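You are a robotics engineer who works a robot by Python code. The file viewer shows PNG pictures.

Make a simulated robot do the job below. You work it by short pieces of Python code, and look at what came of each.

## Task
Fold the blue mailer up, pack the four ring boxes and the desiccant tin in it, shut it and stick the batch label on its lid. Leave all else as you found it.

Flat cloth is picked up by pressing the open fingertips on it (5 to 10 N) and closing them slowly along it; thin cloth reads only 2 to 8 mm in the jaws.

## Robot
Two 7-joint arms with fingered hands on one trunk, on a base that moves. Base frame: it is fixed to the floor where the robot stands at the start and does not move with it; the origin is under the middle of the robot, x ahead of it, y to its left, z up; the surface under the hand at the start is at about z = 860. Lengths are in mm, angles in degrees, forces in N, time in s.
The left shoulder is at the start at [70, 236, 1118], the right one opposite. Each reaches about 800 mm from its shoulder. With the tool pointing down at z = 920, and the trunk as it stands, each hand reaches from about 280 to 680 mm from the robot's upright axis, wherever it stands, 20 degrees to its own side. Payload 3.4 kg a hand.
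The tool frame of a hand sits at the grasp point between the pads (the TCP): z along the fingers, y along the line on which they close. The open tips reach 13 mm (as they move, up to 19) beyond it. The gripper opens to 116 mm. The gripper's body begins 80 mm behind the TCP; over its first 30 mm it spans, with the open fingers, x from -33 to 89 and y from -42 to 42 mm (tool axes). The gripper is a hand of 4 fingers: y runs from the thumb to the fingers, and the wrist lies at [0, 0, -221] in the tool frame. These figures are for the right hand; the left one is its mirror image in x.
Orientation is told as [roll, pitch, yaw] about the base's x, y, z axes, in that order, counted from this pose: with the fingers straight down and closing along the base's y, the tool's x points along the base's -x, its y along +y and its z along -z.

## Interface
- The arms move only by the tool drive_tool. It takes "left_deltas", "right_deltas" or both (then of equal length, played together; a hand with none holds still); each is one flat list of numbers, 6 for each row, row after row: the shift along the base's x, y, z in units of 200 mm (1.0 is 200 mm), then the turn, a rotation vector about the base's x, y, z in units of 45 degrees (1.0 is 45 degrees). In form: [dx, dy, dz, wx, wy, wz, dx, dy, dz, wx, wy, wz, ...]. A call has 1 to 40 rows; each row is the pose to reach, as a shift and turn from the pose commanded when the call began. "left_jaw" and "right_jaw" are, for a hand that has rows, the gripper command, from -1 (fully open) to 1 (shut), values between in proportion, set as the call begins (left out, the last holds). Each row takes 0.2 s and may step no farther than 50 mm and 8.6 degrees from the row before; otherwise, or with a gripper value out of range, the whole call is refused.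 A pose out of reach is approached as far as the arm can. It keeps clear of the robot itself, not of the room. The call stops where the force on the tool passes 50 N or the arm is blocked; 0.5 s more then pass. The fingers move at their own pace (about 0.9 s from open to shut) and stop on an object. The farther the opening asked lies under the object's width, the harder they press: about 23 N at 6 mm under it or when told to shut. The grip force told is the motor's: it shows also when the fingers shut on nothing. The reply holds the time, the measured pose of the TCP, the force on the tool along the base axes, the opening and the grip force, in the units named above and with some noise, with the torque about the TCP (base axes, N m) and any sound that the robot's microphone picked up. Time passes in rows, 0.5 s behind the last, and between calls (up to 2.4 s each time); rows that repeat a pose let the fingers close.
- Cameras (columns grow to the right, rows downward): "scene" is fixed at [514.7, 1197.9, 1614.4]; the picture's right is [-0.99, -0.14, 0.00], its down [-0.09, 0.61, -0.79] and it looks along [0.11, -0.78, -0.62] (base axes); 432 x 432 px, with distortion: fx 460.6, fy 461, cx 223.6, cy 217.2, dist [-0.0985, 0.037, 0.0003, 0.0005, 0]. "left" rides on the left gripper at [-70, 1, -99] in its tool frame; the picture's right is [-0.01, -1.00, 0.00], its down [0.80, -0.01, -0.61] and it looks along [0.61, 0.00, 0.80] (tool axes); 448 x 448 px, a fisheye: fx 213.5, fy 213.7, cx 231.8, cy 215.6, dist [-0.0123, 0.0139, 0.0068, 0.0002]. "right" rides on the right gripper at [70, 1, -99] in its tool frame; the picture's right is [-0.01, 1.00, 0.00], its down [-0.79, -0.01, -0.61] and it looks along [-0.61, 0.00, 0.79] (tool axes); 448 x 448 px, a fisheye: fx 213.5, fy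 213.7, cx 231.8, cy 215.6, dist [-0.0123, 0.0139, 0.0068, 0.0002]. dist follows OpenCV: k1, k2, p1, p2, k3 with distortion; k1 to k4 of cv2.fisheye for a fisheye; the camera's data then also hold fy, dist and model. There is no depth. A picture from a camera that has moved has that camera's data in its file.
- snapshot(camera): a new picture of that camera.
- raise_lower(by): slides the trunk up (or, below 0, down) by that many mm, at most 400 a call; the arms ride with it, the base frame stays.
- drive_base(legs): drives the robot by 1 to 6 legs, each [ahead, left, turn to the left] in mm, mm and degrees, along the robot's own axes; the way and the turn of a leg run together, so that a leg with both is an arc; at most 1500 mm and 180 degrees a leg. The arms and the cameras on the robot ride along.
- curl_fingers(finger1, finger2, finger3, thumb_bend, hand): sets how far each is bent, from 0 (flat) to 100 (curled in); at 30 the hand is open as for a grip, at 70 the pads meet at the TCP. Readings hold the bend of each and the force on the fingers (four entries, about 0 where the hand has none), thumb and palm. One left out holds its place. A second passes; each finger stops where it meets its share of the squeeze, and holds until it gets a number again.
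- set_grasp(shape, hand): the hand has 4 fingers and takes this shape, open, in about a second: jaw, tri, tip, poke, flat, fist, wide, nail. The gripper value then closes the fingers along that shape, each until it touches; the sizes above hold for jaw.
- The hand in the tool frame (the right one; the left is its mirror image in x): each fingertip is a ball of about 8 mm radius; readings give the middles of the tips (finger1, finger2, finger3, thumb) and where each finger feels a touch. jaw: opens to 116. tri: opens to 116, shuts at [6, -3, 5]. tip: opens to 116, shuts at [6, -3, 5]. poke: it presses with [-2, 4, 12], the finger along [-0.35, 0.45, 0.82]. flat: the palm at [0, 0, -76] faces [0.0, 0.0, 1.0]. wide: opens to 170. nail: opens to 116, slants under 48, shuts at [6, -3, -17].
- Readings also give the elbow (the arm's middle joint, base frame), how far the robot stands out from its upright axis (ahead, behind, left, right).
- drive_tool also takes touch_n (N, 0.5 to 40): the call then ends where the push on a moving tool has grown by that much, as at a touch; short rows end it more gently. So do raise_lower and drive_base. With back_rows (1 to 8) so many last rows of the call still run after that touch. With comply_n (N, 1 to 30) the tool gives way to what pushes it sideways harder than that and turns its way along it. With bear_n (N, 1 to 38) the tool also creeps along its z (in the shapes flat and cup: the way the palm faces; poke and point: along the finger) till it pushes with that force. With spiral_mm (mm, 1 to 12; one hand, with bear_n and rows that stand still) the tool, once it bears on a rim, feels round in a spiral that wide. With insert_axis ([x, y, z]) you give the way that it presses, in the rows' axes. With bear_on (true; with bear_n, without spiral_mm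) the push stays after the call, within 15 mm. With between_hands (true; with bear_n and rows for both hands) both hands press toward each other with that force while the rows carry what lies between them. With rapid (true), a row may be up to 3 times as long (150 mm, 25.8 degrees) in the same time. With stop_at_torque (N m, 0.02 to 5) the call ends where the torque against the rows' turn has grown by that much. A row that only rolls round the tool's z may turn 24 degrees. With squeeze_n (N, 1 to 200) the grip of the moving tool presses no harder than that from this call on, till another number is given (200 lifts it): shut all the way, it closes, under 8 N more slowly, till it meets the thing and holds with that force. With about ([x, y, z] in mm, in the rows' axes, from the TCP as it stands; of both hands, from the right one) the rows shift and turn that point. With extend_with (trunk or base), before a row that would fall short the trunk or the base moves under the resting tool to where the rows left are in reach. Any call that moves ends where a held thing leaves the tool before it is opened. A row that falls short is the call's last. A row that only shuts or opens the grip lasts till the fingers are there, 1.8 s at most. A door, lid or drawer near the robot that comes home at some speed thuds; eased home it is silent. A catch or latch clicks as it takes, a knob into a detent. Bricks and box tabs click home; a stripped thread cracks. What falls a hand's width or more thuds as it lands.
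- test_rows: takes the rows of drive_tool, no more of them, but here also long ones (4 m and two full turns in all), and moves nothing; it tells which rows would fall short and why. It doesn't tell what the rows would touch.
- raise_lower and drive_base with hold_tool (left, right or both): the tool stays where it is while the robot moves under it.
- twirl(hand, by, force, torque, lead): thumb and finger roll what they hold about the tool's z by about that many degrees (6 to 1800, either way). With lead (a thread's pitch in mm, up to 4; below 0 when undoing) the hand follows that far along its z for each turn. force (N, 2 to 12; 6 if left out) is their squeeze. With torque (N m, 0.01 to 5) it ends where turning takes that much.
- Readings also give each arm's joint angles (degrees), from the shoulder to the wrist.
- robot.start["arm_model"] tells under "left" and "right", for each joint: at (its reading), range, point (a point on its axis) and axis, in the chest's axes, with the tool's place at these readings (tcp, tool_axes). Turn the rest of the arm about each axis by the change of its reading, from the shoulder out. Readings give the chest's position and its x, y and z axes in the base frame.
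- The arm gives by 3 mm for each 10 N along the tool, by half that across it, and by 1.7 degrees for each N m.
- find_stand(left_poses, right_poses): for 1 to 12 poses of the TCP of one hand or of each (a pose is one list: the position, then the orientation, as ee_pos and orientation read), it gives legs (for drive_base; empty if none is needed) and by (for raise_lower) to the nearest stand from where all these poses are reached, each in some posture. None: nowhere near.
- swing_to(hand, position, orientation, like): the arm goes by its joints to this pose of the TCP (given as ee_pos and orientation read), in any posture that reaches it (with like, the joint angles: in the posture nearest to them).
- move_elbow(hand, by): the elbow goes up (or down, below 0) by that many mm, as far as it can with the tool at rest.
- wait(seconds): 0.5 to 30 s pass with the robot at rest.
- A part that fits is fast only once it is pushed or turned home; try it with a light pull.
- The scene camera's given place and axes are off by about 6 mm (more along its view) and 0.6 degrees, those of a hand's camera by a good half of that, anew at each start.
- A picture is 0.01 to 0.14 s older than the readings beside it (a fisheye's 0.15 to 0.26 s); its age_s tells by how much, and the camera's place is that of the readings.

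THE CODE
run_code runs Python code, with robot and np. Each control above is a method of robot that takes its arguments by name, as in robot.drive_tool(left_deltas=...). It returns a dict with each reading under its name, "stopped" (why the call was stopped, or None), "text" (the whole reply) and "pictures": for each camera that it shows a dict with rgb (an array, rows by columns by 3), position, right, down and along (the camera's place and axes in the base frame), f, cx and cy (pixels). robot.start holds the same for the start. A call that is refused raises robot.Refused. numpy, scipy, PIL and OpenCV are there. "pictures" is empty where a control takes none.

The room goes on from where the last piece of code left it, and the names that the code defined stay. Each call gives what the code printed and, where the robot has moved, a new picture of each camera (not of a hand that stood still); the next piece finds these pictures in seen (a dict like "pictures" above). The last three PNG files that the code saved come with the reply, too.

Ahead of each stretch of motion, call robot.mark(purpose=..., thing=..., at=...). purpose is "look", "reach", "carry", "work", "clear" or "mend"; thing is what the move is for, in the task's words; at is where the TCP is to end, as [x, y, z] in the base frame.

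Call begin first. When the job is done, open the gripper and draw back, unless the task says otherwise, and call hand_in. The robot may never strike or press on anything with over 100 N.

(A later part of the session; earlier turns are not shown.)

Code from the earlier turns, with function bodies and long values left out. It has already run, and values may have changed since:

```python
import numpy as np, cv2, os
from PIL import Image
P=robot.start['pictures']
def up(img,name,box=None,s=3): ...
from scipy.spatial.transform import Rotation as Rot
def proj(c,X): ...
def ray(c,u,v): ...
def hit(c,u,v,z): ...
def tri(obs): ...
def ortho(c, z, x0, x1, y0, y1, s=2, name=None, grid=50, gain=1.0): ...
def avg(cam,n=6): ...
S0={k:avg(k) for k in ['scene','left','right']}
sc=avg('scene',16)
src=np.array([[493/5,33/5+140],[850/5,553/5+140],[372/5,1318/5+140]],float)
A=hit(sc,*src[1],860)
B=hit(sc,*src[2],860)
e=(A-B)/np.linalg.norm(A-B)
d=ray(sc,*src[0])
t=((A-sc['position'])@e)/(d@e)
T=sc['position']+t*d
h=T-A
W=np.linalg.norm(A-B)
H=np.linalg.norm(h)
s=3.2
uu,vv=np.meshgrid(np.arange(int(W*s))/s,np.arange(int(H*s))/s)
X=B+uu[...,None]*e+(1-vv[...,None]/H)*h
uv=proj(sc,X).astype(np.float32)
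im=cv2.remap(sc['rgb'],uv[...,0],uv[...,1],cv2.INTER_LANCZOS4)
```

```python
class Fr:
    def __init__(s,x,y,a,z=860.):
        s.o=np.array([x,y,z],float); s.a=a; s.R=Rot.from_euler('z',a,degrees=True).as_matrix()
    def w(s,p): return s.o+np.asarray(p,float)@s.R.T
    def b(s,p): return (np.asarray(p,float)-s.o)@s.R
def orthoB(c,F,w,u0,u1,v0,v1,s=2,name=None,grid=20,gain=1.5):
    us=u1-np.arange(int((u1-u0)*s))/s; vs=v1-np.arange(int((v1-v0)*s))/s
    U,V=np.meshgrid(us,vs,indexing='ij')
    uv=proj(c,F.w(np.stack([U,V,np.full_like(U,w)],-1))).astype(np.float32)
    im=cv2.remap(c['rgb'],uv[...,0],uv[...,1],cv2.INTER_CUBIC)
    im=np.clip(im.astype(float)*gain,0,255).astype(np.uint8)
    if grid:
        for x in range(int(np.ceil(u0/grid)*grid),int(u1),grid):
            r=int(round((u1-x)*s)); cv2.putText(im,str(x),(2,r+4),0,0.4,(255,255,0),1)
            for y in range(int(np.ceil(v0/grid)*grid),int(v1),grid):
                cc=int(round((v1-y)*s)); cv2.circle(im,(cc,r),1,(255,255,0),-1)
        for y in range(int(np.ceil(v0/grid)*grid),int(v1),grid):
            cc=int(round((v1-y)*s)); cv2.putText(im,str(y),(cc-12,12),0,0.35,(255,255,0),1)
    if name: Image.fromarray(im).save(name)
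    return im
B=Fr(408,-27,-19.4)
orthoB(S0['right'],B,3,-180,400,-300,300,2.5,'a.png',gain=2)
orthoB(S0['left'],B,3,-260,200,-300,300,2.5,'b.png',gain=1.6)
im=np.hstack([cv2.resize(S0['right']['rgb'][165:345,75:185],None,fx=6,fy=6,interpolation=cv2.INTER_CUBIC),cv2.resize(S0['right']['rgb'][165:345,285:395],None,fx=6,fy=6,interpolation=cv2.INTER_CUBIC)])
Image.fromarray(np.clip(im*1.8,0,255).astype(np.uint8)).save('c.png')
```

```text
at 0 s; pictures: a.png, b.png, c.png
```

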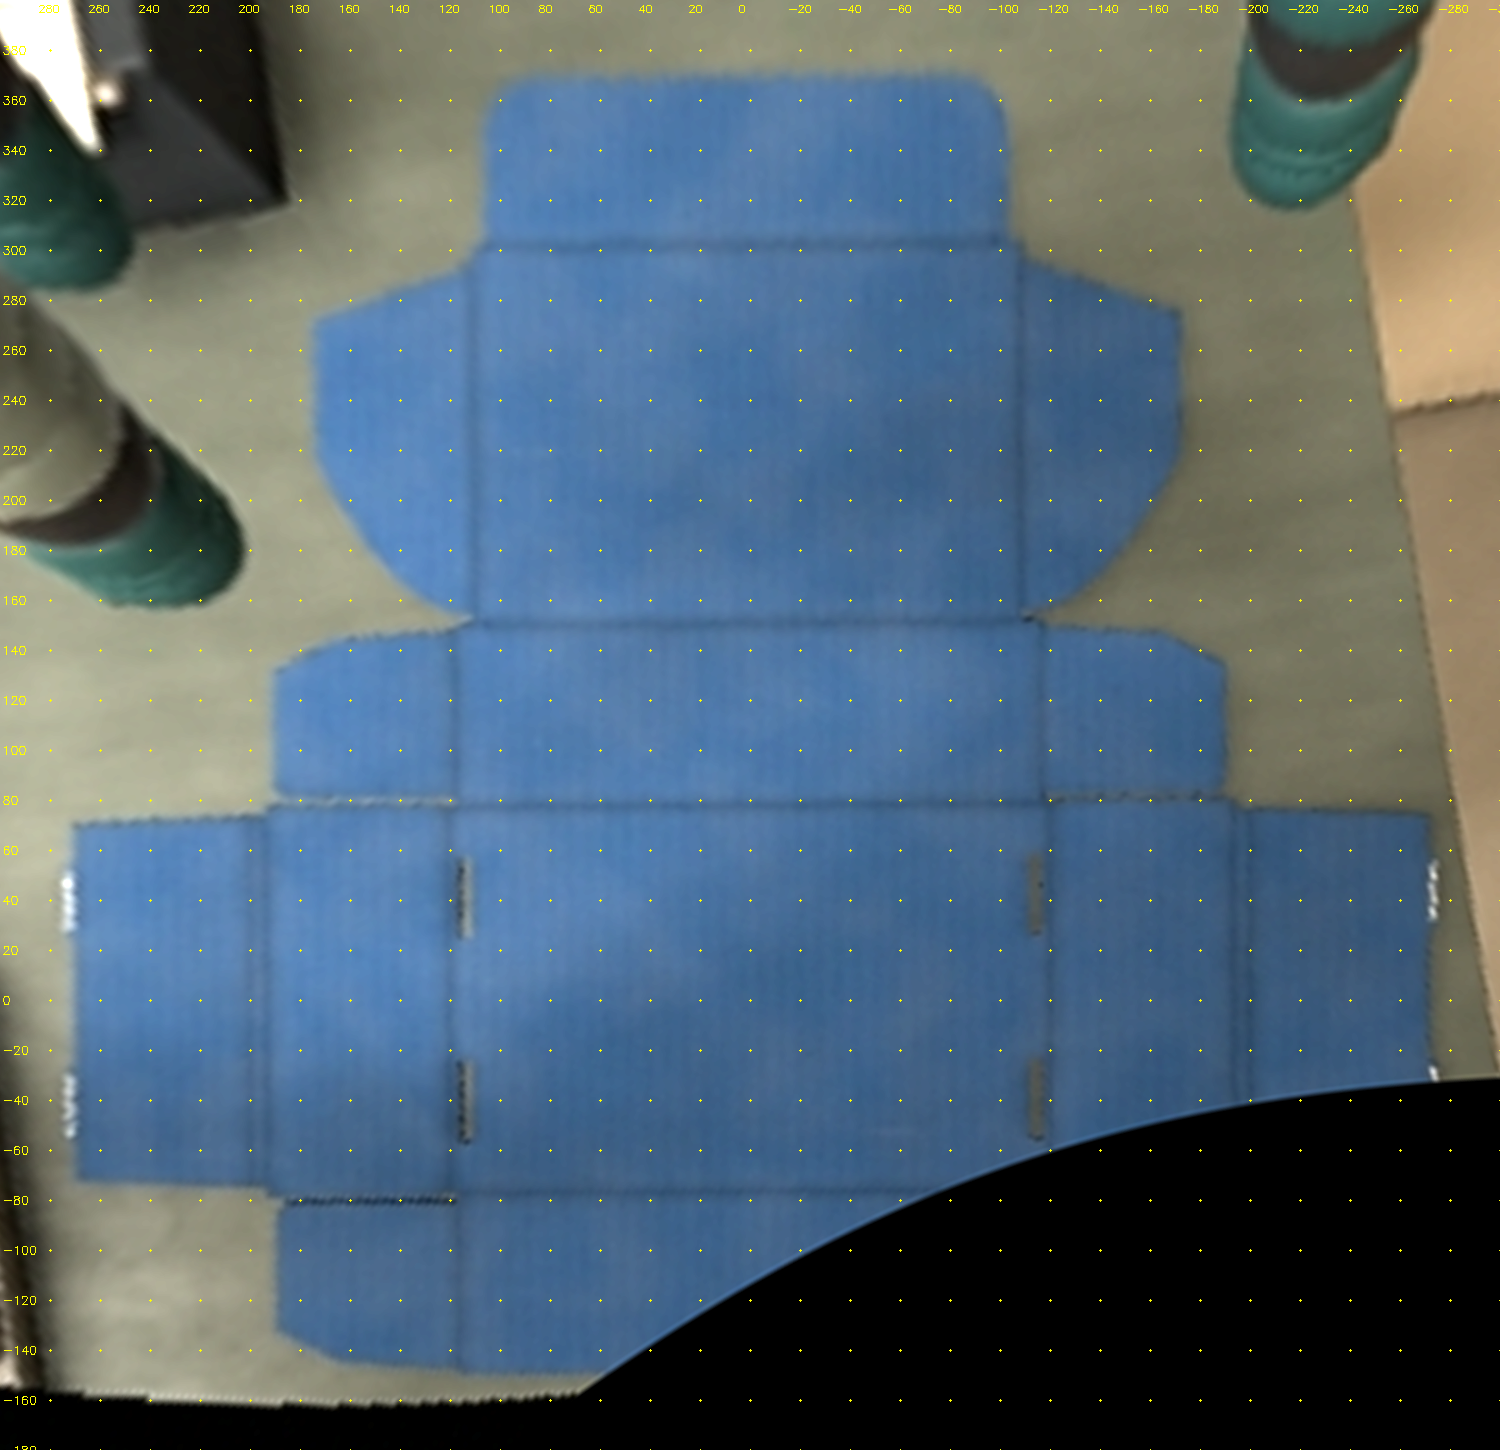

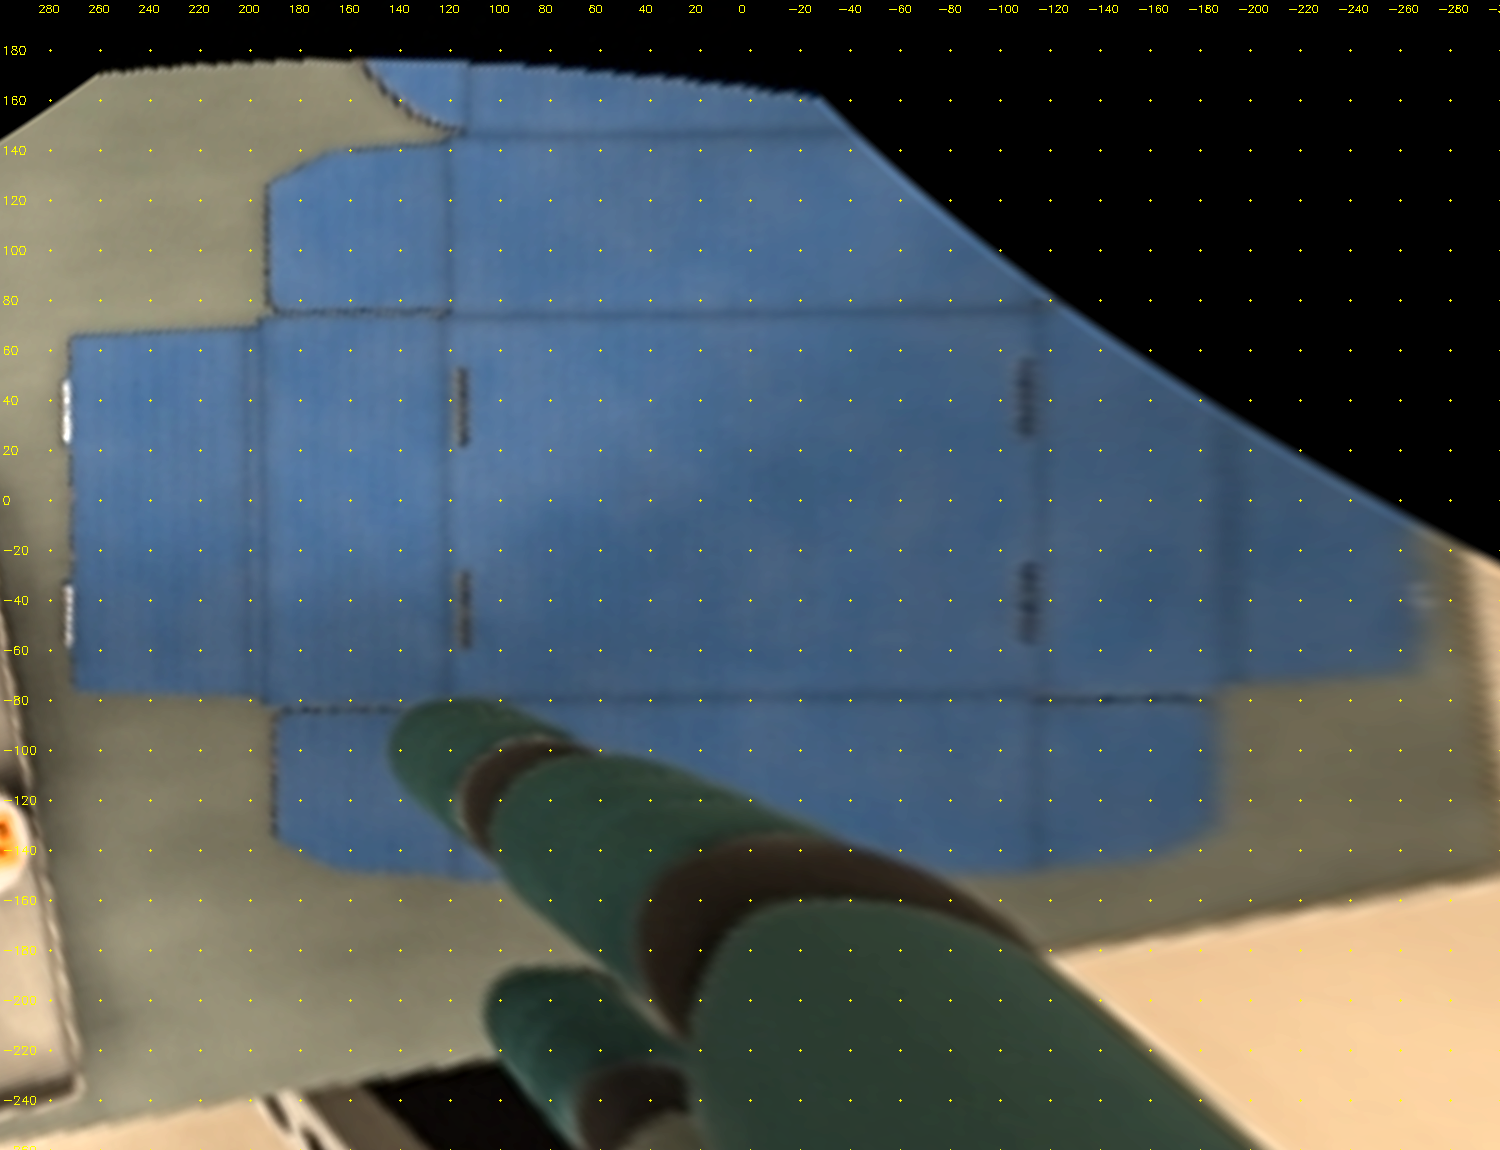

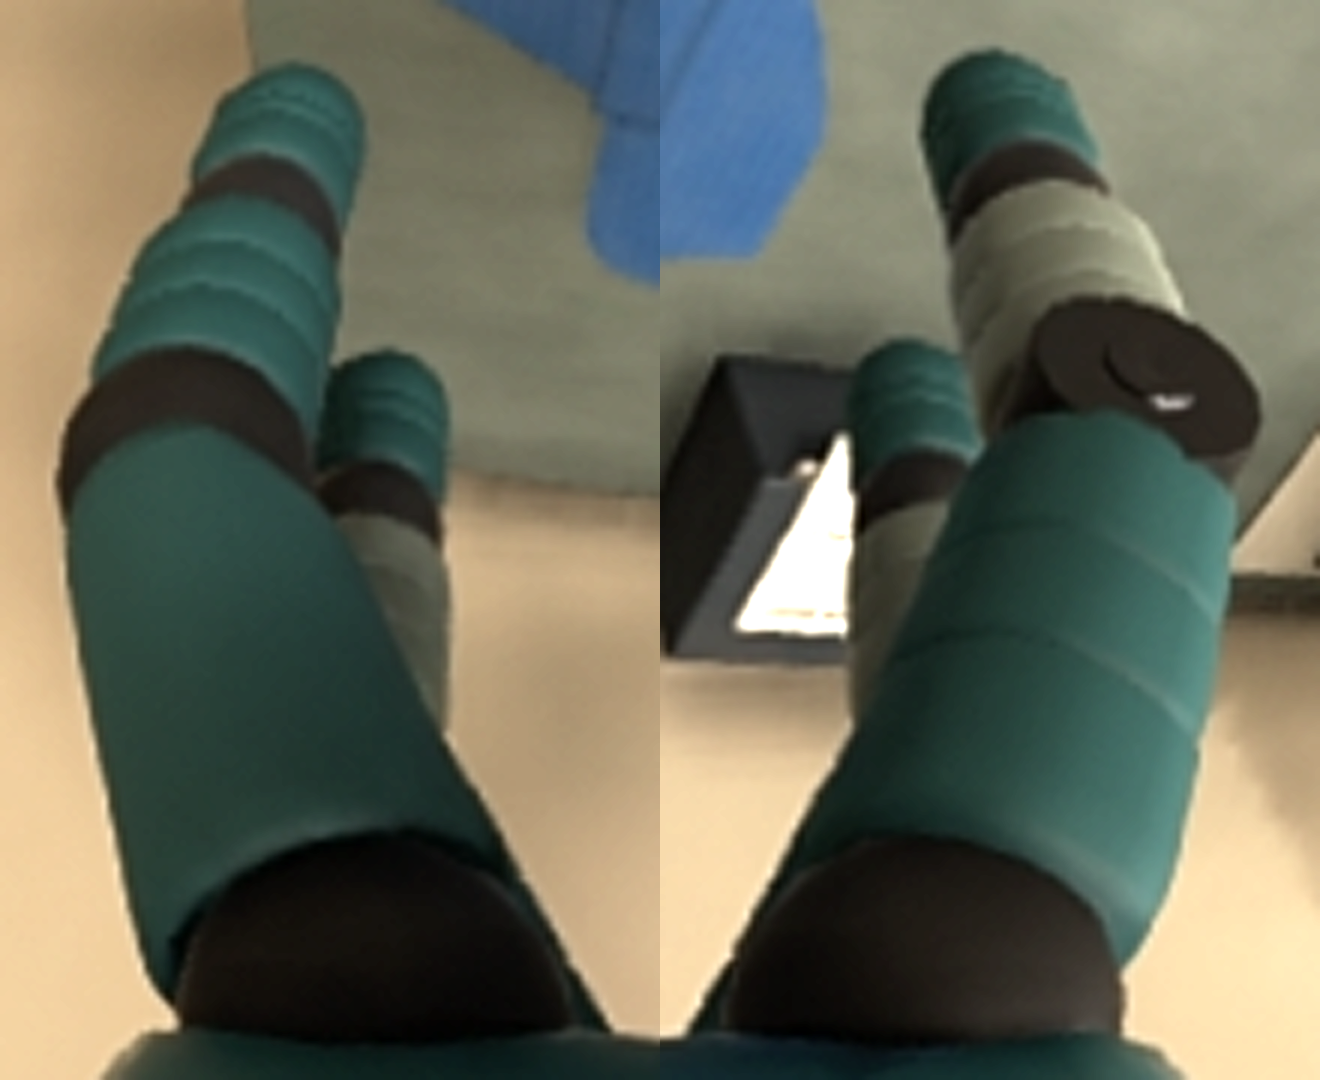

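```python
from scipy.optimize import least_squares
AM=robot.start['arm_model']
def fk(h,q,full=False):
    m=AM[h]; R=np.eye(3); t=np.zeros(3); pts=[]
    for i in range(7):
        p=np.array(m['point'][i]); a=np.array(m['axis'][i]); a=a/np.linalg.norm(a)
        pts.append(R@p+t)
        th=np.radians(q[i]-m['at'][i]); Kx=np.array([[0,-a[2],a[1]],[a[2],0,-a[0]],[-a[1],a[0],0]])
        Ri=np.eye(3)+np.sin(th)*Kx+(1-np.cos(th))*Kx@Kx
        t=R@(p-Ri@p)+t; R=R@Ri
    P=R@np.array(m['tcp'])+t; T=R@np.array(m['tool_axes']).T
    return (P,T,np.array(pts)) if full else (P,T)
R0=np.diag([-1.,1,-1])
def ori2R(o): return Rot.from_euler('xyz',o,degrees=True).as_matrix()@R0
def R2ori(R): return Rot.from_matrix(R@R0).as_euler('xyz',degrees=True)
# finger joints from the right camera, in tool frame
c=S0['right']; Rt=ori2R(robot.start['right_orientation']); pt=np.array(robot.start['right_ee_pos'])
ct=dict(c); ct['position']=(c['position']-pt)@Rt
for k in ['right','down','along']: ct[k]=c[k]@Rt
def hx(u,v,x):
    d=ray(ct,u,v); return np.round(ct['position']+d*(x-ct['position'][0])/d[0],1)
print('tip proj',proj(ct,[[19,66,5],[19,-66,5],[-19,66,5],[-19,-66,5]]))
print('mid joint',hx(285+(1160-660)/6,165+365/6,33),'distal',hx(285+(1030-660)/6,165+165/6,28),'base',hx(285+(900-660)/6,165+900/6,32))
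# room
for n,(u,v) in dict(tabR1=(113,60),tabR2=(114,130),tabFar1=(152,245),tabFar2=(270,258)).items(): print(n,hit(c,u,v,860).round())
for n,(u,v) in dict(floorcorner=(75,137),floor2=(0,185),floor3=(112,138)).items(): print(n,hit(c,u,v,0).round())
cl=S0['left']
for n,(u,v) in dict(tabF1=(10,183),tabF2=(270,217),tabCorner=(424,239)).items(): print(n,hit(cl,u,v,860).round())
up(sc['rgb'],'a.png',(230,0,432,200),6)
up(sc['rgb'],'b.png',(300,150,432,432),4)
up(cl['rgb'],'c.png',(230,180,448,400),5)
```

```text
tip proj [[343.9277505  174.97493393]
 [118.51724536 176.77580826]
 [328.89393691 225.26823456]
 [134.5565137  226.41405259]]
mid joint [ 33.   40.8 -56.9] distal [ 28.   47.5 -30.1] base [ 32.   18.6 -81.4]
tabR1 [ 392. -321.  860.]
tabR2 [ 531. -342.  860.]
tabFar1 [ 846. -326.  860.]
tabFar2 [895.  -4. 860.]
floorcorner [  700. -1214.     0.]
floor2 [  981. -2565.     0.]
floor3 [ 758. -896.    0.]
tabF1 [356. 921. 860.]
tabF2 [249. 251. 860.]
tabCorner [ 165. -275.  860.]
at 0 s; pictures: a.png, b.png, c.png
```

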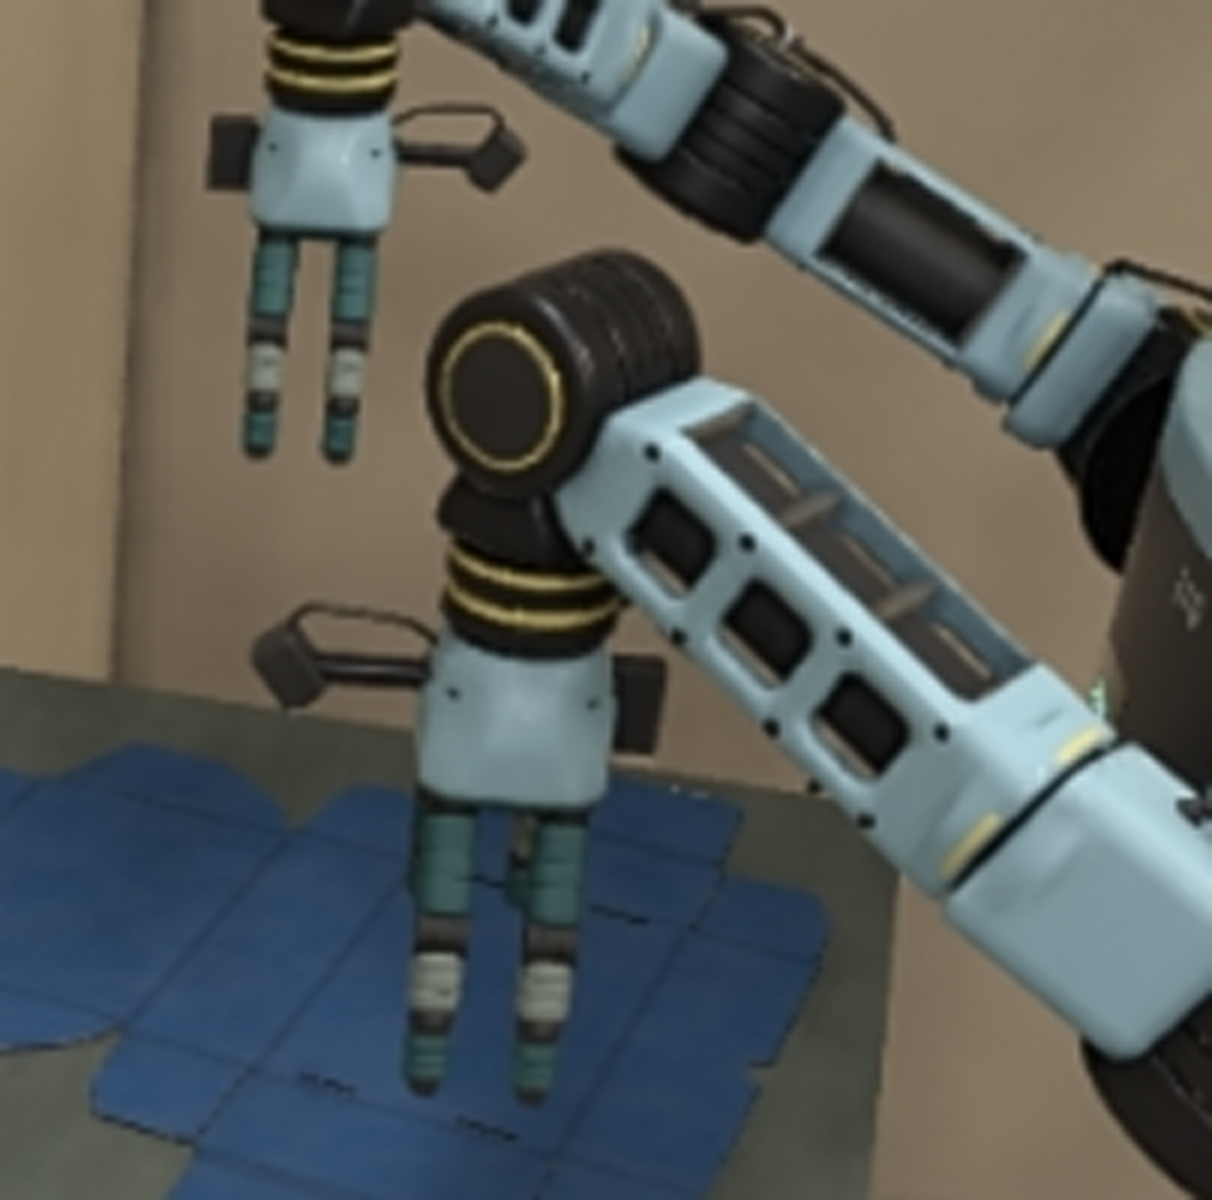

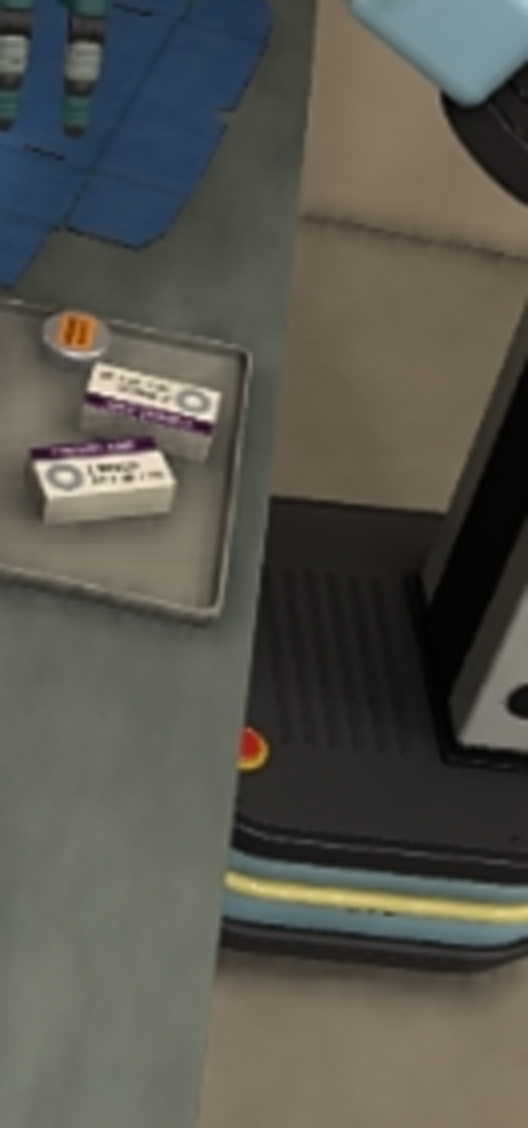

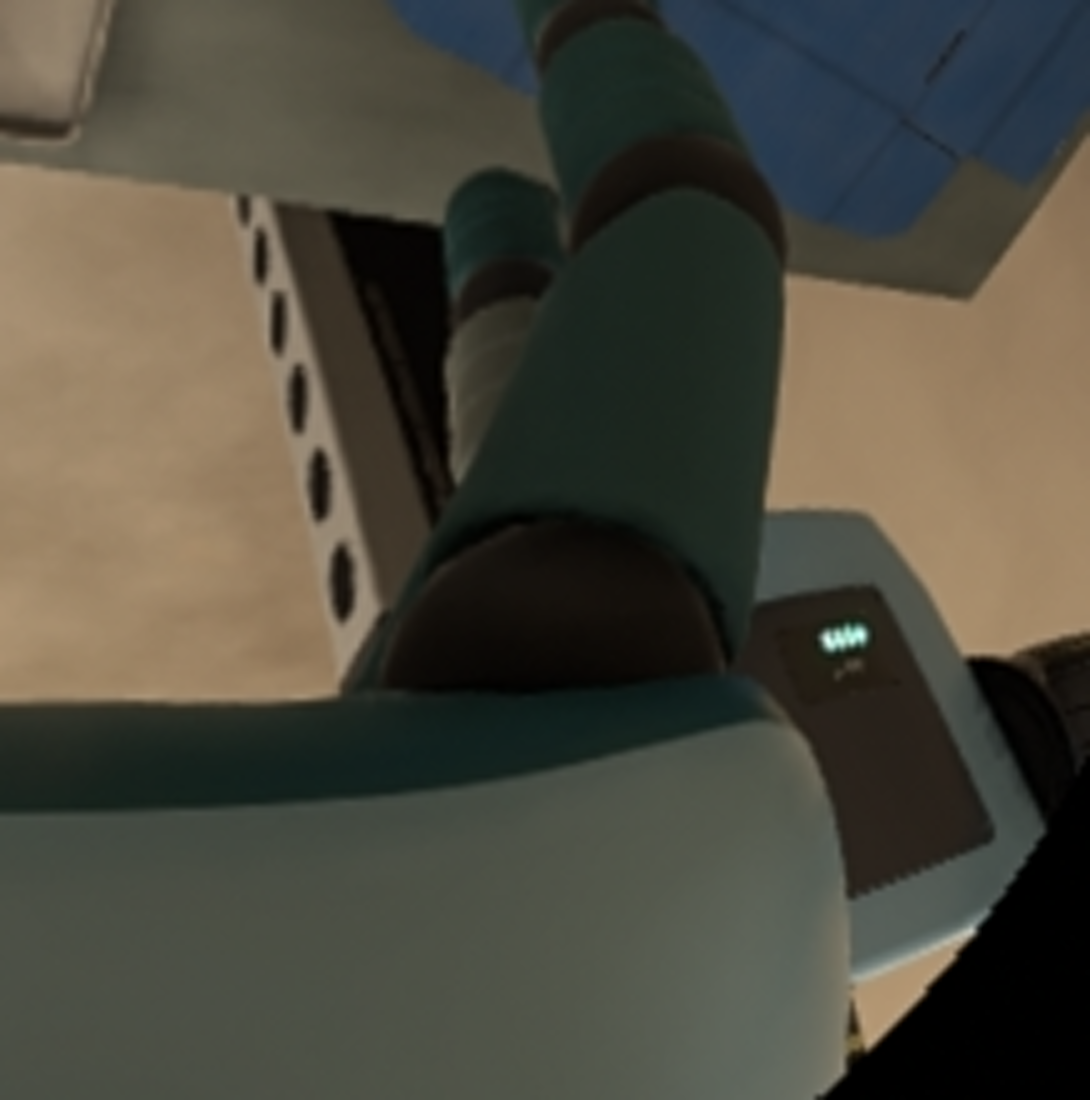

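```python
B=Fr(407,-27,-19.05)
def unit(v): v=np.array(v,float); return v/np.linalg.norm(v)
def Rzx(z,x):
    z=unit(z); x=np.array(x,float); x=unit(x-z*(x@z)); return np.stack([x,np.cross(z,x),z],1)
def Rcam(h,z,cam):  # tool rotation with fingers along z and the hand camera on side cam
    return Rzx(z,np.array(cam,float)*(1 if h=='right' else -1))
def ik(h,P,T,q0=None,n=8,rng=np.random.default_rng(0)):
    m=AM[h]; lo,hi=np.array(m['range']).T; best=None
    for k in range(n):
        qs=np.array(q0 if q0 is not None else m['at'],float) if k==0 else rng.uniform(lo,hi)*0.6+0.4*np.array(m['at'])
        qs=np.clip(qs,lo+1,hi-1)
        def f(q):
            p,t=fk(h,q); return np.r_[(p-P),Rot.from_matrix(t@T.T).as_rotvec()*200,2*((q-(lo+hi)/2)/(hi-lo)*2)**3]
        r=least_squares(f,qs,bounds=(lo,hi),max_nfev=40)
        e=np.linalg.norm(r.fun[:6]); mg=np.min(np.minimum(r.x-lo,hi-r.x))
        sc_=e-0.05*mg
        if best is None or sc_<best[0]: best=(sc_,e,mg,r.x)
        if e<1 and mg>12: break
    return best[1:]
s_=lambda a:np.sin(np.radians(a)); c_=lambda a:np.cos(np.radians(a))
poses={
'Lhold':('left',[-10,70,28],[0,-s_(55),-c_(55)],[0,-1,1]),
'LholdV':('left',[0,50,15],[0,0,-1],[0,1,0]),
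'RfrontV':('right',[-150,-40,0],[0,0,-1],[0,-1,0]),
'Rfront25':('right',[-150,-60,10],[s_(25),0,-c_(25)],[0,-1,0]),
'Rfront25b':('right',[-150,-60,10],[s_(25),0,-c_(25)],[0,1,0]),
'Rlidflap':('right',[240,-173,10],[0,s_(25),-c_(25)],[-1,0,0]),
'Rear':('right',[115,-190,10],[0,s_(25),-c_(25)],[-1,0,0]),
'Rbackpush':('right',[60,-80,60],[0,s_(70),-c_(70)],[0,0,1]),
'Rside':('right',[0,-275,10],[0,s_(25),-c_(25)],[-1,0,0]),
'Rpinch':('right',[0,-115,35],[0,0,-1],[-1,0,0]),
'Rtop':('right',[100,-40,290],[0,s_(70),-c_(70)],[0,0,1]),
'Llabel':('left',[300,215,75],[1,0,-0.1],[0,1,0]),
}
for D in [440,500]:
  for dz in [0,120]:
    print('D',D,'dz',dz)
    for n,(h,p,z,cam) in poses.items():
        P=np.array(p)+[D,0,860-1118-dz]
        e,mg,q=ik(h,P,Rcam(h,z,cam),n=4); _,_,pts=fk(h,q,True)
        print('  ',n,round(e,1),round(mg),q.round(),'elb',pts[3].round(),'wr',pts[5].round())
```

```text
D 440 dz 0
   Lhold 0.0 28 [  34.   51.  -42.  110.  -77.   64. -144.] elb [ 190.  436. -141.] wr [ 430.  251. -103.]
   LholdV 0.0 35 [  97.   26. -102.  100.  -85.   80.   73.] elb [324. 327.  29.] wr [440.  50. -22.]
   RfrontV 0.0 15 [  96.   27. -103.  129.   88.  -79.  -78.] elb [ 322. -337.   22.] wr [290. -40. -37.]
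   Rfront25 7.0 0 [ 106.   20. -111.  144. -113.   83.  127.] elb [ 325. -306.   65.] wr [202. -51. -47.]
   Rfront25b 7.0 0 [ 106.   20. -111.  144.   67.  -84.  127.] elb [ 325. -307.   64.] wr [202. -51. -47.]
   Rlidflap 24.2 9 [ 81.   7. -40.  11.  64. -84. -89.] elb [ 341. -250.  -22.] wr [ 644. -264.  -46.]
   Rear 0.0 36 [ 75.  44. -75.  75. 101. -79. -62.] elb [ 277. -408.  -49.] wr [ 555. -284.  -47.]
   Rbackpush 0.1 39 [ 44.  46. -47.  89. 125. -64.  16.] elb [ 225. -418. -134.] wr [ 500. -288. -122.]
   Rside 0.0 38 [ 62.  74. -66. 105. 104. -77. -63.] elb [ 162. -493.  -37.] wr [ 440. -369.  -47.]
   Rpinch 0.0 30 [ 97.  38. -98. 106.  94. -85. -22.] elb [ 298. -383.   25.] wr [ 440. -115.   -2.]
   Rtop 0.0 35 [ 71.  29. -36.  78. 114. -80.  45.] elb [ 309. -353.  -60.] wr [ 540. -248.  108.]
   Llabel 0.1 55 [  45.   32.  -51.   79.  -24.  -34. -104.] elb [ 253.  362. -158.] wr [ 520.  215. -161.]
D 440 dz 120
   Lhold 0.0 11 [  24.   44.  -44.   97.  -82.   59. -161.] elb [ 172.  409. -185.] wr [ 430.  251. -223.]
   LholdV 0.0 40 [  78.   24. -101.   93. -102.   75.   72.] elb [322. 318. -57.] wr [ 440.   50. -142.]
   RfrontV 0.0 23 [  70.   27. -104.  121.   63.  -80.  -82.] elb [ 306. -337.  -92.] wr [ 290.  -40. -157.]
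   Rfront25 0.0 9 [  63.   29. -110.  135.   27.  -94.  -68.] elb [ 288. -347. -121.] wr [ 196.  -60. -167.]
   Rfront25b 0.0 9 [-21.   9. -47. 135. -27. -94.  38.] elb [ -14. -259. -262.] wr [ 197.  -60. -167.]
   Rlidflap 38.8 9 [ 69.   6. -39.  11.  63. -71. -94.] elb [ 331. -248.  -76.] wr [ 624. -260. -160.]
   Rear 0.0 43 [ 59.  38. -69.  65.  92. -72. -71.] elb [ 273. -383. -109.] wr [ 555. -284. -167.]
   Rbackpush 0.1 37 [ 39.  39. -53.  73. 127. -63.  -3.] elb [ 223. -390. -167.] wr [ 500. -288. -242.]
   Rside 0.0 48 [ 41.  66. -59.  96.  94. -67. -71.] elb [ 165. -477.  -92.] wr [ 440. -369. -167.]
   Rpinch 0.0 35 [ 76.  36. -95. 101.  76. -80. -23.] elb [ 296. -376.  -60.] wr [ 440. -115. -122.]
   Rtop 0.0 42 [ 56.  33. -40.  82. 114. -73.  33.] elb [ 279. -369. -114.] wr [ 540. -248.  -12.]
   Llabel 0.0 47 [ 42.  24. -57.  58. -59. -28. -67.] elb [ 253.  323. -182.] wr [ 520.  215. -281.]
D 500 dz 0
   Lhold 0.0 22 [  43.   43.  -45.   94.  -76.   69. -150.] elb [ 230.  406. -141.] wr [ 490.  251. -103.]
   LholdV 0.0 34 [  96.   20. -101.   83.  -83.   81.   62.] elb [333. 301.  21.] wr [500.  50. -22.]
   RfrontV 0.0 26 [  94.   28. -101.  118.   89.  -80.  -90.] elb [ 322. -339.   15.] wr [350. -40. -37.]
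   Rfront25 0.0 6 [ 101.   29. -109.  138.   63.  -83.  -68.] elb [ 316. -346.   39.] wr [256. -60. -47.]
   Rfront25b 0.0 6 [  98.   30. -107.  138.   61.  -85.  111.] elb [ 316. -350.   26.] wr [257. -60. -47.]
   Rlidflap 64.8 9 [ 82.   7. -61.  11.  85. -74. -88.] elb [ 341. -248.  -23.] wr [ 644. -259.  -48.]
   Rear 0.0 31 [ 78.  29. -73.  47.  99. -84. -74.] elb [ 316. -344.  -44.] wr [ 615. -284.  -47.]
   Rbackpush 0.0 42 [ 51.  33. -45.  68. 120. -73.  12.] elb [ 267. -370. -134.] wr [ 560. -288. -122.]
   Rside 0.0 35 [ 70.  62. -73.  88. 104. -80. -68.] elb [ 212. -467.  -42.] wr [ 500. -369.  -47.]
   Rpinch 0.0 29 [ 95.  31. -97.  90.  95. -86. -32.] elb [ 314. -356.   20.] wr [ 500. -115.   -2.]
   Rtop 0.0 30 [ 80.  19. -39.  52. 113. -85.  33.] elb [ 331. -310.  -22.] wr [ 600. -248.  108.]
   Llabel 0.0 46 [ 57.  23. -56.  55. -28. -24. -96.] elb [ 295.  318. -129.] wr [ 580.  215. -161.]
D 500 dz 120
   Lhold 0.0 13 [  86.   38. -127.   80.   -5.   38.  159.] elb [294. 386. -32.] wr [ 490.  251. -223.]
   LholdV 0.0 40 [ 78.  17. -99.  75. -98.  75.  60.] elb [330. 289. -60.] wr [ 500.   50. -142.]
   RfrontV 0.0 34 [  71.   26. -101.  110.   68.  -79.  -93.] elb [ 309. -334.  -86.] wr [ 350.  -40. -157.]
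   Rfront25 0.0 17 [  63.   32. -103.  127.   31.  -88.  -78.] elb [ 284. -359. -116.] wr [ 256.  -60. -167.]
   Rfront25b 0.0 17 [ 56.  33. -96. 127.  27. -91.  96.] elb [ 267. -363. -140.] wr [ 257.  -60. -167.]
   Rlidflap 79.7 9 [ 70.   6. -41.  11.  65. -63. -93.] elb [ 332. -245.  -74.] wr [ 625. -254. -156.]
   Rear 0.1 24 [ 66.  17. -61.  26.  86. -77. -89.] elb [ 319. -292.  -95.] wr [ 615. -284. -167.]
   Rbackpush 0.0 36 [ 43.  20. -34.  47. 108. -79.  -5.] elb [ 264. -316. -174.] wr [ 560. -288. -242.]
   Rside 0.0 43 [ 51.  55. -64.  79.  95. -72. -76.] elb [ 213. -447. -102.] wr [ 500. -369. -167.]
   Rpinch 0.0 35 [ 76.  29. -93.  84.  79. -80. -34.] elb [ 311. -347.  -61.] wr [ 500. -115. -122.]
   Rtop 0.0 34 [ 65.  21. -37.  58. 110. -81.  24.] elb [ 314. -318.  -90.] wr [ 600. -248.  -12.]
   Llabel 5.1 10 [  56.    1.  -29.   12. -137.  -18.  -15.] elb [ 308.  226. -132.] wr [ 576.  215. -277.]
at 0 s; pictures: none, as the robot has not moved
```

```python
ST={'r':robot.start}
def show(r,keys=None):
    ST['r']=r
    print('t',r.get('clock'),'stopped:',r.get('stopped'))
    for h in ['left','right']:
        if h+'_ee_pos' in r:
            p=np.array(r[h+'_ee_pos']); R=ori2R(r[h+'_orientation'])
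            print(h[0].upper(),'box',B.b(p).round(1),'z',(B.R.T@R[:,2]).round(2),'x',(B.R.T@R[:,0]).round(2),'F',(np.array(r[h+'_contact_force'])@B.R).round(1),'T',(np.array(r[h+'_torque'])@B.R).round(2),'w',r[h+'_width'],'g',r[h+'_grasp_force'],'ff',r.get(h+'_finger forces'),'q',np.round(r[h+'_joint angles']).astype(int).tolist())
    for l in r['text'].split('\n'):
        if any(k in l.lower() for k in ['sound','heard','click','thud','short','touch','microph']): print('  >>',l)
th=np.radians(-19.15); d=np.array([-37.3+2.2,126.4+1.3])
V=np.array([[np.sin(th)/th,-(1-np.cos(th))/th],[(1-np.cos(th))/th,np.sin(th)/th]])
a=np.linalg.solve(V,d); print(a)
robot.mark(purpose='reach',thing='blue mailer',at=[391,-135,1229])
r=robot.drive_base(legs=[[float(a[0]),float(a[1]),-19.15]])
r=robot.raise_lower(by=70)
print(r['text']); show(r)
```

```text
[-56.11325882 120.64325336]
clock: 3.8
left_ee_pos: [484.5, 294.4, 1164.6]
left_orientation: [-0.1, 0.2, -19.2]
left_contact_force: [-0.5, -0.2, -0.6]
left_torque: [0.01, -0.01, 0.01]
left_width: 116.0
left_grasp_force: 0.0
left_shape: jaw
left_bend: [30.0, 30.0, 30.0, 30.0]
left_finger forces: [0.0, 0.0, 0.1, 0.1, 0.0, 0.0]
left_fingertips: [[-18.6, 65.6, 5.7], [19.1, 66.3, 5.0], [18.6, -66.6, 5.4], [-18.8, -66.8, 5.3]]
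left_joint angles: [115.5, 64.1, -85.8, 97.1, -74.4, 115.1, -53.1]
left_elbow: [308.1, 504.8, 1251.5]
right_ee_pos: [422.8, -144.5, 1217.9]
right_orientation: [-0.1, 0.2, -19.2]
right_contact_force: [0.5, -0.4, 0.1]
right_torque: [0.0, 0.04, 0.0]
right_width: 115.6
right_grasp_force: 0.0
right_shape: jaw
right_bend: [30.0, 30.0, 30.0, 30.0]
right_finger forces: [0.0, 0.0, 0.0, 0.0, 0.0, 0.0]
right_fingertips: [[18.5, 66.0, 4.6], [-18.9, 66.1, 5.0], [-19.4, -66.7, 5.3], [19.1, -65.9, 4.6]]
right_joint angles: [115.1, 17.0, -81.6, 59.4, 104.0, -115.2, -42.6]
right_elbow: [165.7, -252.5, 1306.2]
trunk travel left (down, up): [-695.0, 245.0]
robot x, y, heading: [-32.4, 125.2, -19.3]
stands out: [572.0, 263.0, 536.0, 358.0]
chest position: [-31.3, 126.8, 1187.2]
chest axes: [[0.9446, -0.3281, -0.003], [0.3281, 0.9446, -0.001], [0.0032, -0.0001, 1.0]]
t 3.8 stopped: None
L box [-31.6 329.1 304.6] z [-0. -0. -1.] x [-1.  0.  0.] F [-0.4 -0.4 -0.6] T [ 0.01 -0.01  0.01] w 116.0 g 0.0 ff [0.0, 0.0, 0.1, 0.1, 0.0, 0.0] q [116, 64, -86, 97, -74, 115, -53]
R box [  53.3 -105.9  357.9] z [-0. -0. -1.] x [-1.  0.  0.] F [ 0.6 -0.2  0.1] T [-0.01  0.04  0.  ] w 115.6 g 0.0 ff [0.0, 0.0, 0.0, 0.0, 0.0, 0.0] q [115, 17, -82, 59, 104, -115, -43]
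at 4 s; pictures: scene, right, left
```

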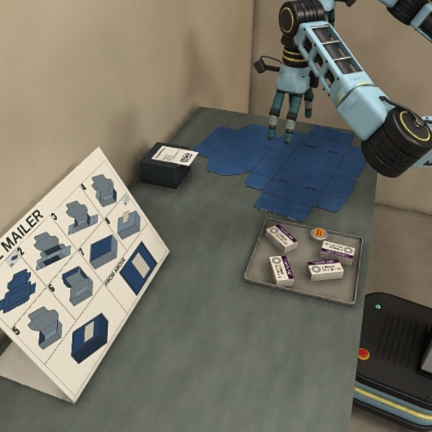

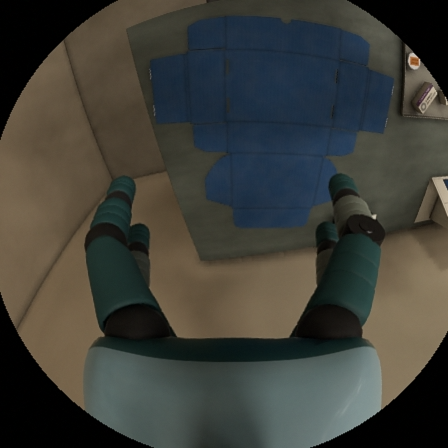

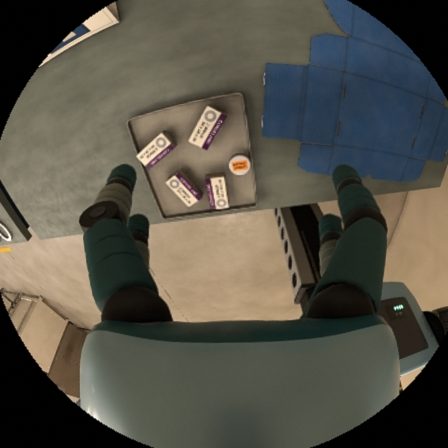

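```python
S1={k:avg(k) for k in ['scene','left','right']}
def adj(c,p):  # p: rotvec(deg) and shift, both in camera axes
    c=dict(c); M=np.stack([c['right'],c['down'],c['along']],1); U,_,Vt=np.linalg.svd(M); M=U@Vt
    M2=M@Rot.from_rotvec(np.radians(p[:3])).as_matrix()
    c['position']=c['position']+M@np.array(p[3:6]); c['right'],c['down'],c['along']=M2.T; return c
# features of the blank (u,v), matched in each view against the first right view
feats=[(77.5,119),(77.5,-119),(-77.5,119),(150,112),(150,-112),(302,108),(302,-108),(274,-173),(274,173),(71,270),(-72,270),(72,-270),(77,192),(-77,192),(77,-192),(41,114),(-41,114),(41,-114),(-41,-114),(133,190),(133,-190),(-133,190)]
def patch(c,u,v,r,s=2):
    im=orthoB(c,B,3,u-r,u+r,v-r,v+r,s,grid=0,gain=1).astype(np.float32)
    g=np.log(im[...,2]+8)-0.7*np.log(im[...,0]+8)*0+0
    h=(im[...,2]-im[...,0])/(im.sum(-1)+10)
    g=cv2.GaussianBlur(g,(0,0),2)-cv2.GaussianBlur(g,(0,0),8); h=cv2.GaussianBlur(h,(0,0),2)-cv2.GaussianBlur(h,(0,0),8)
    return np.dstack([g,3*h]).astype(np.float32),im.min()
views={'r0':S0['right'],'r1':S1['right'],'l0':S0['left'],'l1':S1['left'],'s0':S0['scene'],'s1':S1['scene']}
OBS=[]
for i,(u,v) in enumerate(feats):
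    t,_=patch(views['r0'],u,v,20)
    for n,c in views.items():
        rr=45 if n[0]=='s' else 30
        p,mn=patch(c,u,v,rr)
        if mn<3 and n!='r0': continue
        m=cv2.matchTemplate(p,t,cv2.TM_CCOEFF_NORMED); _,mx,_,loc=cv2.minMaxLoc(m)
        du=-(loc[1]/2-(rr-20)); dv=-(loc[0]/2-(rr-20))
        if mx>0.6: OBS.append((i,n,proj(c,B.w([u+du,v+dv,3]))))
print({n:sum(o[1]==n for o in OBS) for n in views})
tips=[(np.array([436.5+19,330.1+66,1090]),(230+425/6-.4,1075/6-.4)),(np.array([436.5-19,330.1+66,1090]),(230+532/6-.4,1085/6-.4)),(np.array([520.1+19,-106.7+66,1144.5]),(230+258/6-.4,440/6-.4)),(np.array([520.1-19,-106.7+66,1144.5]),(230+339/6-.4,445/6-.4))]
def res(x):
    cp={'r':x[0:6],'l':x[6:12],'s':x[12:18]}; z=x[18]; pts=x[19:].reshape(-1,2)
    cs={n:adj(c,cp[n[0]]) for n,c in views.items()}
    o=[(proj(cs[n],B.w([*pts[i],z]))-uv)/0.3 for i,n,uv in OBS]
    o+=[(proj(cs['s0'],X)-uv)/0.7 for X,uv in tips]
    o+=[x[0:3]/.25,x[3:6]/2,x[6:9]/.25,x[9:12]/2,x[12:15]/.5,x[15:18]/7,[(z-3)/4],(pts-np.array(feats)).ravel()/20]
    return np.concatenate(o)
x0=np.r_[np.zeros(18),3,np.array(feats).ravel()]
rs=least_squares(res,x0,loss='soft_l1'); x=rs.x
print(x[:6].round(2),x[6:12].round(2),x[12:18].round(2),'z',x[18],'med',np.median(np.abs(rs.fun)))
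print((x[19:].reshape(-1,2)-feats).round(1).tolist())
CAL={'right':x[0:6],'left':x[6:12],'scene':x[12:18]}
orthoB(adj(S1['right'],CAL['right']),B,x[18],-220,400,-330,300,2.2,'a.png',gain=2)
orthoB(adj(S1['scene'],CAL['scene']),B,x[18],-220,400,-330,300,2.2,'b.png',gain=1.6)
```

```text
{'r0': 22, 'r1': 20, 'l0': 8, 'l1': 12, 's0': 9, 's1': 9}
[ 0.35 -0.21  0.05  1.49  0.79 -1.35] [ 0.43 -0.09  0.53 -0.68  0.04 -1.07] [-0.36  0.23 -0.45  9.31  0.75 -8.9 ] z 2.9288888420401884 med 0.30714616178992554
[[-2.2, 0.3], [-2.8, -1.0], [-3.0, 1.1], [-2.0, -0.3], [-2.7, -1.2], [-1.0, -1.0], [-2.3, -1.3], [-2.5, -1.5], [-2.7, -2.2], [-1.6, 0.5], [-2.3, 2.2], [-3.2, -2.1], [-1.7, 1.1], [-2.8, 2.0], [-3.0, -1.4], [-2.2, 0.4], [-2.3, 0.9], [-2.7, -0.6], [-4.0, -0.3], [-1.9, -0.5], [-3.0, -1.5], [-1.9, 2.0]]
at 4 s; pictures: a.png, b.png
```

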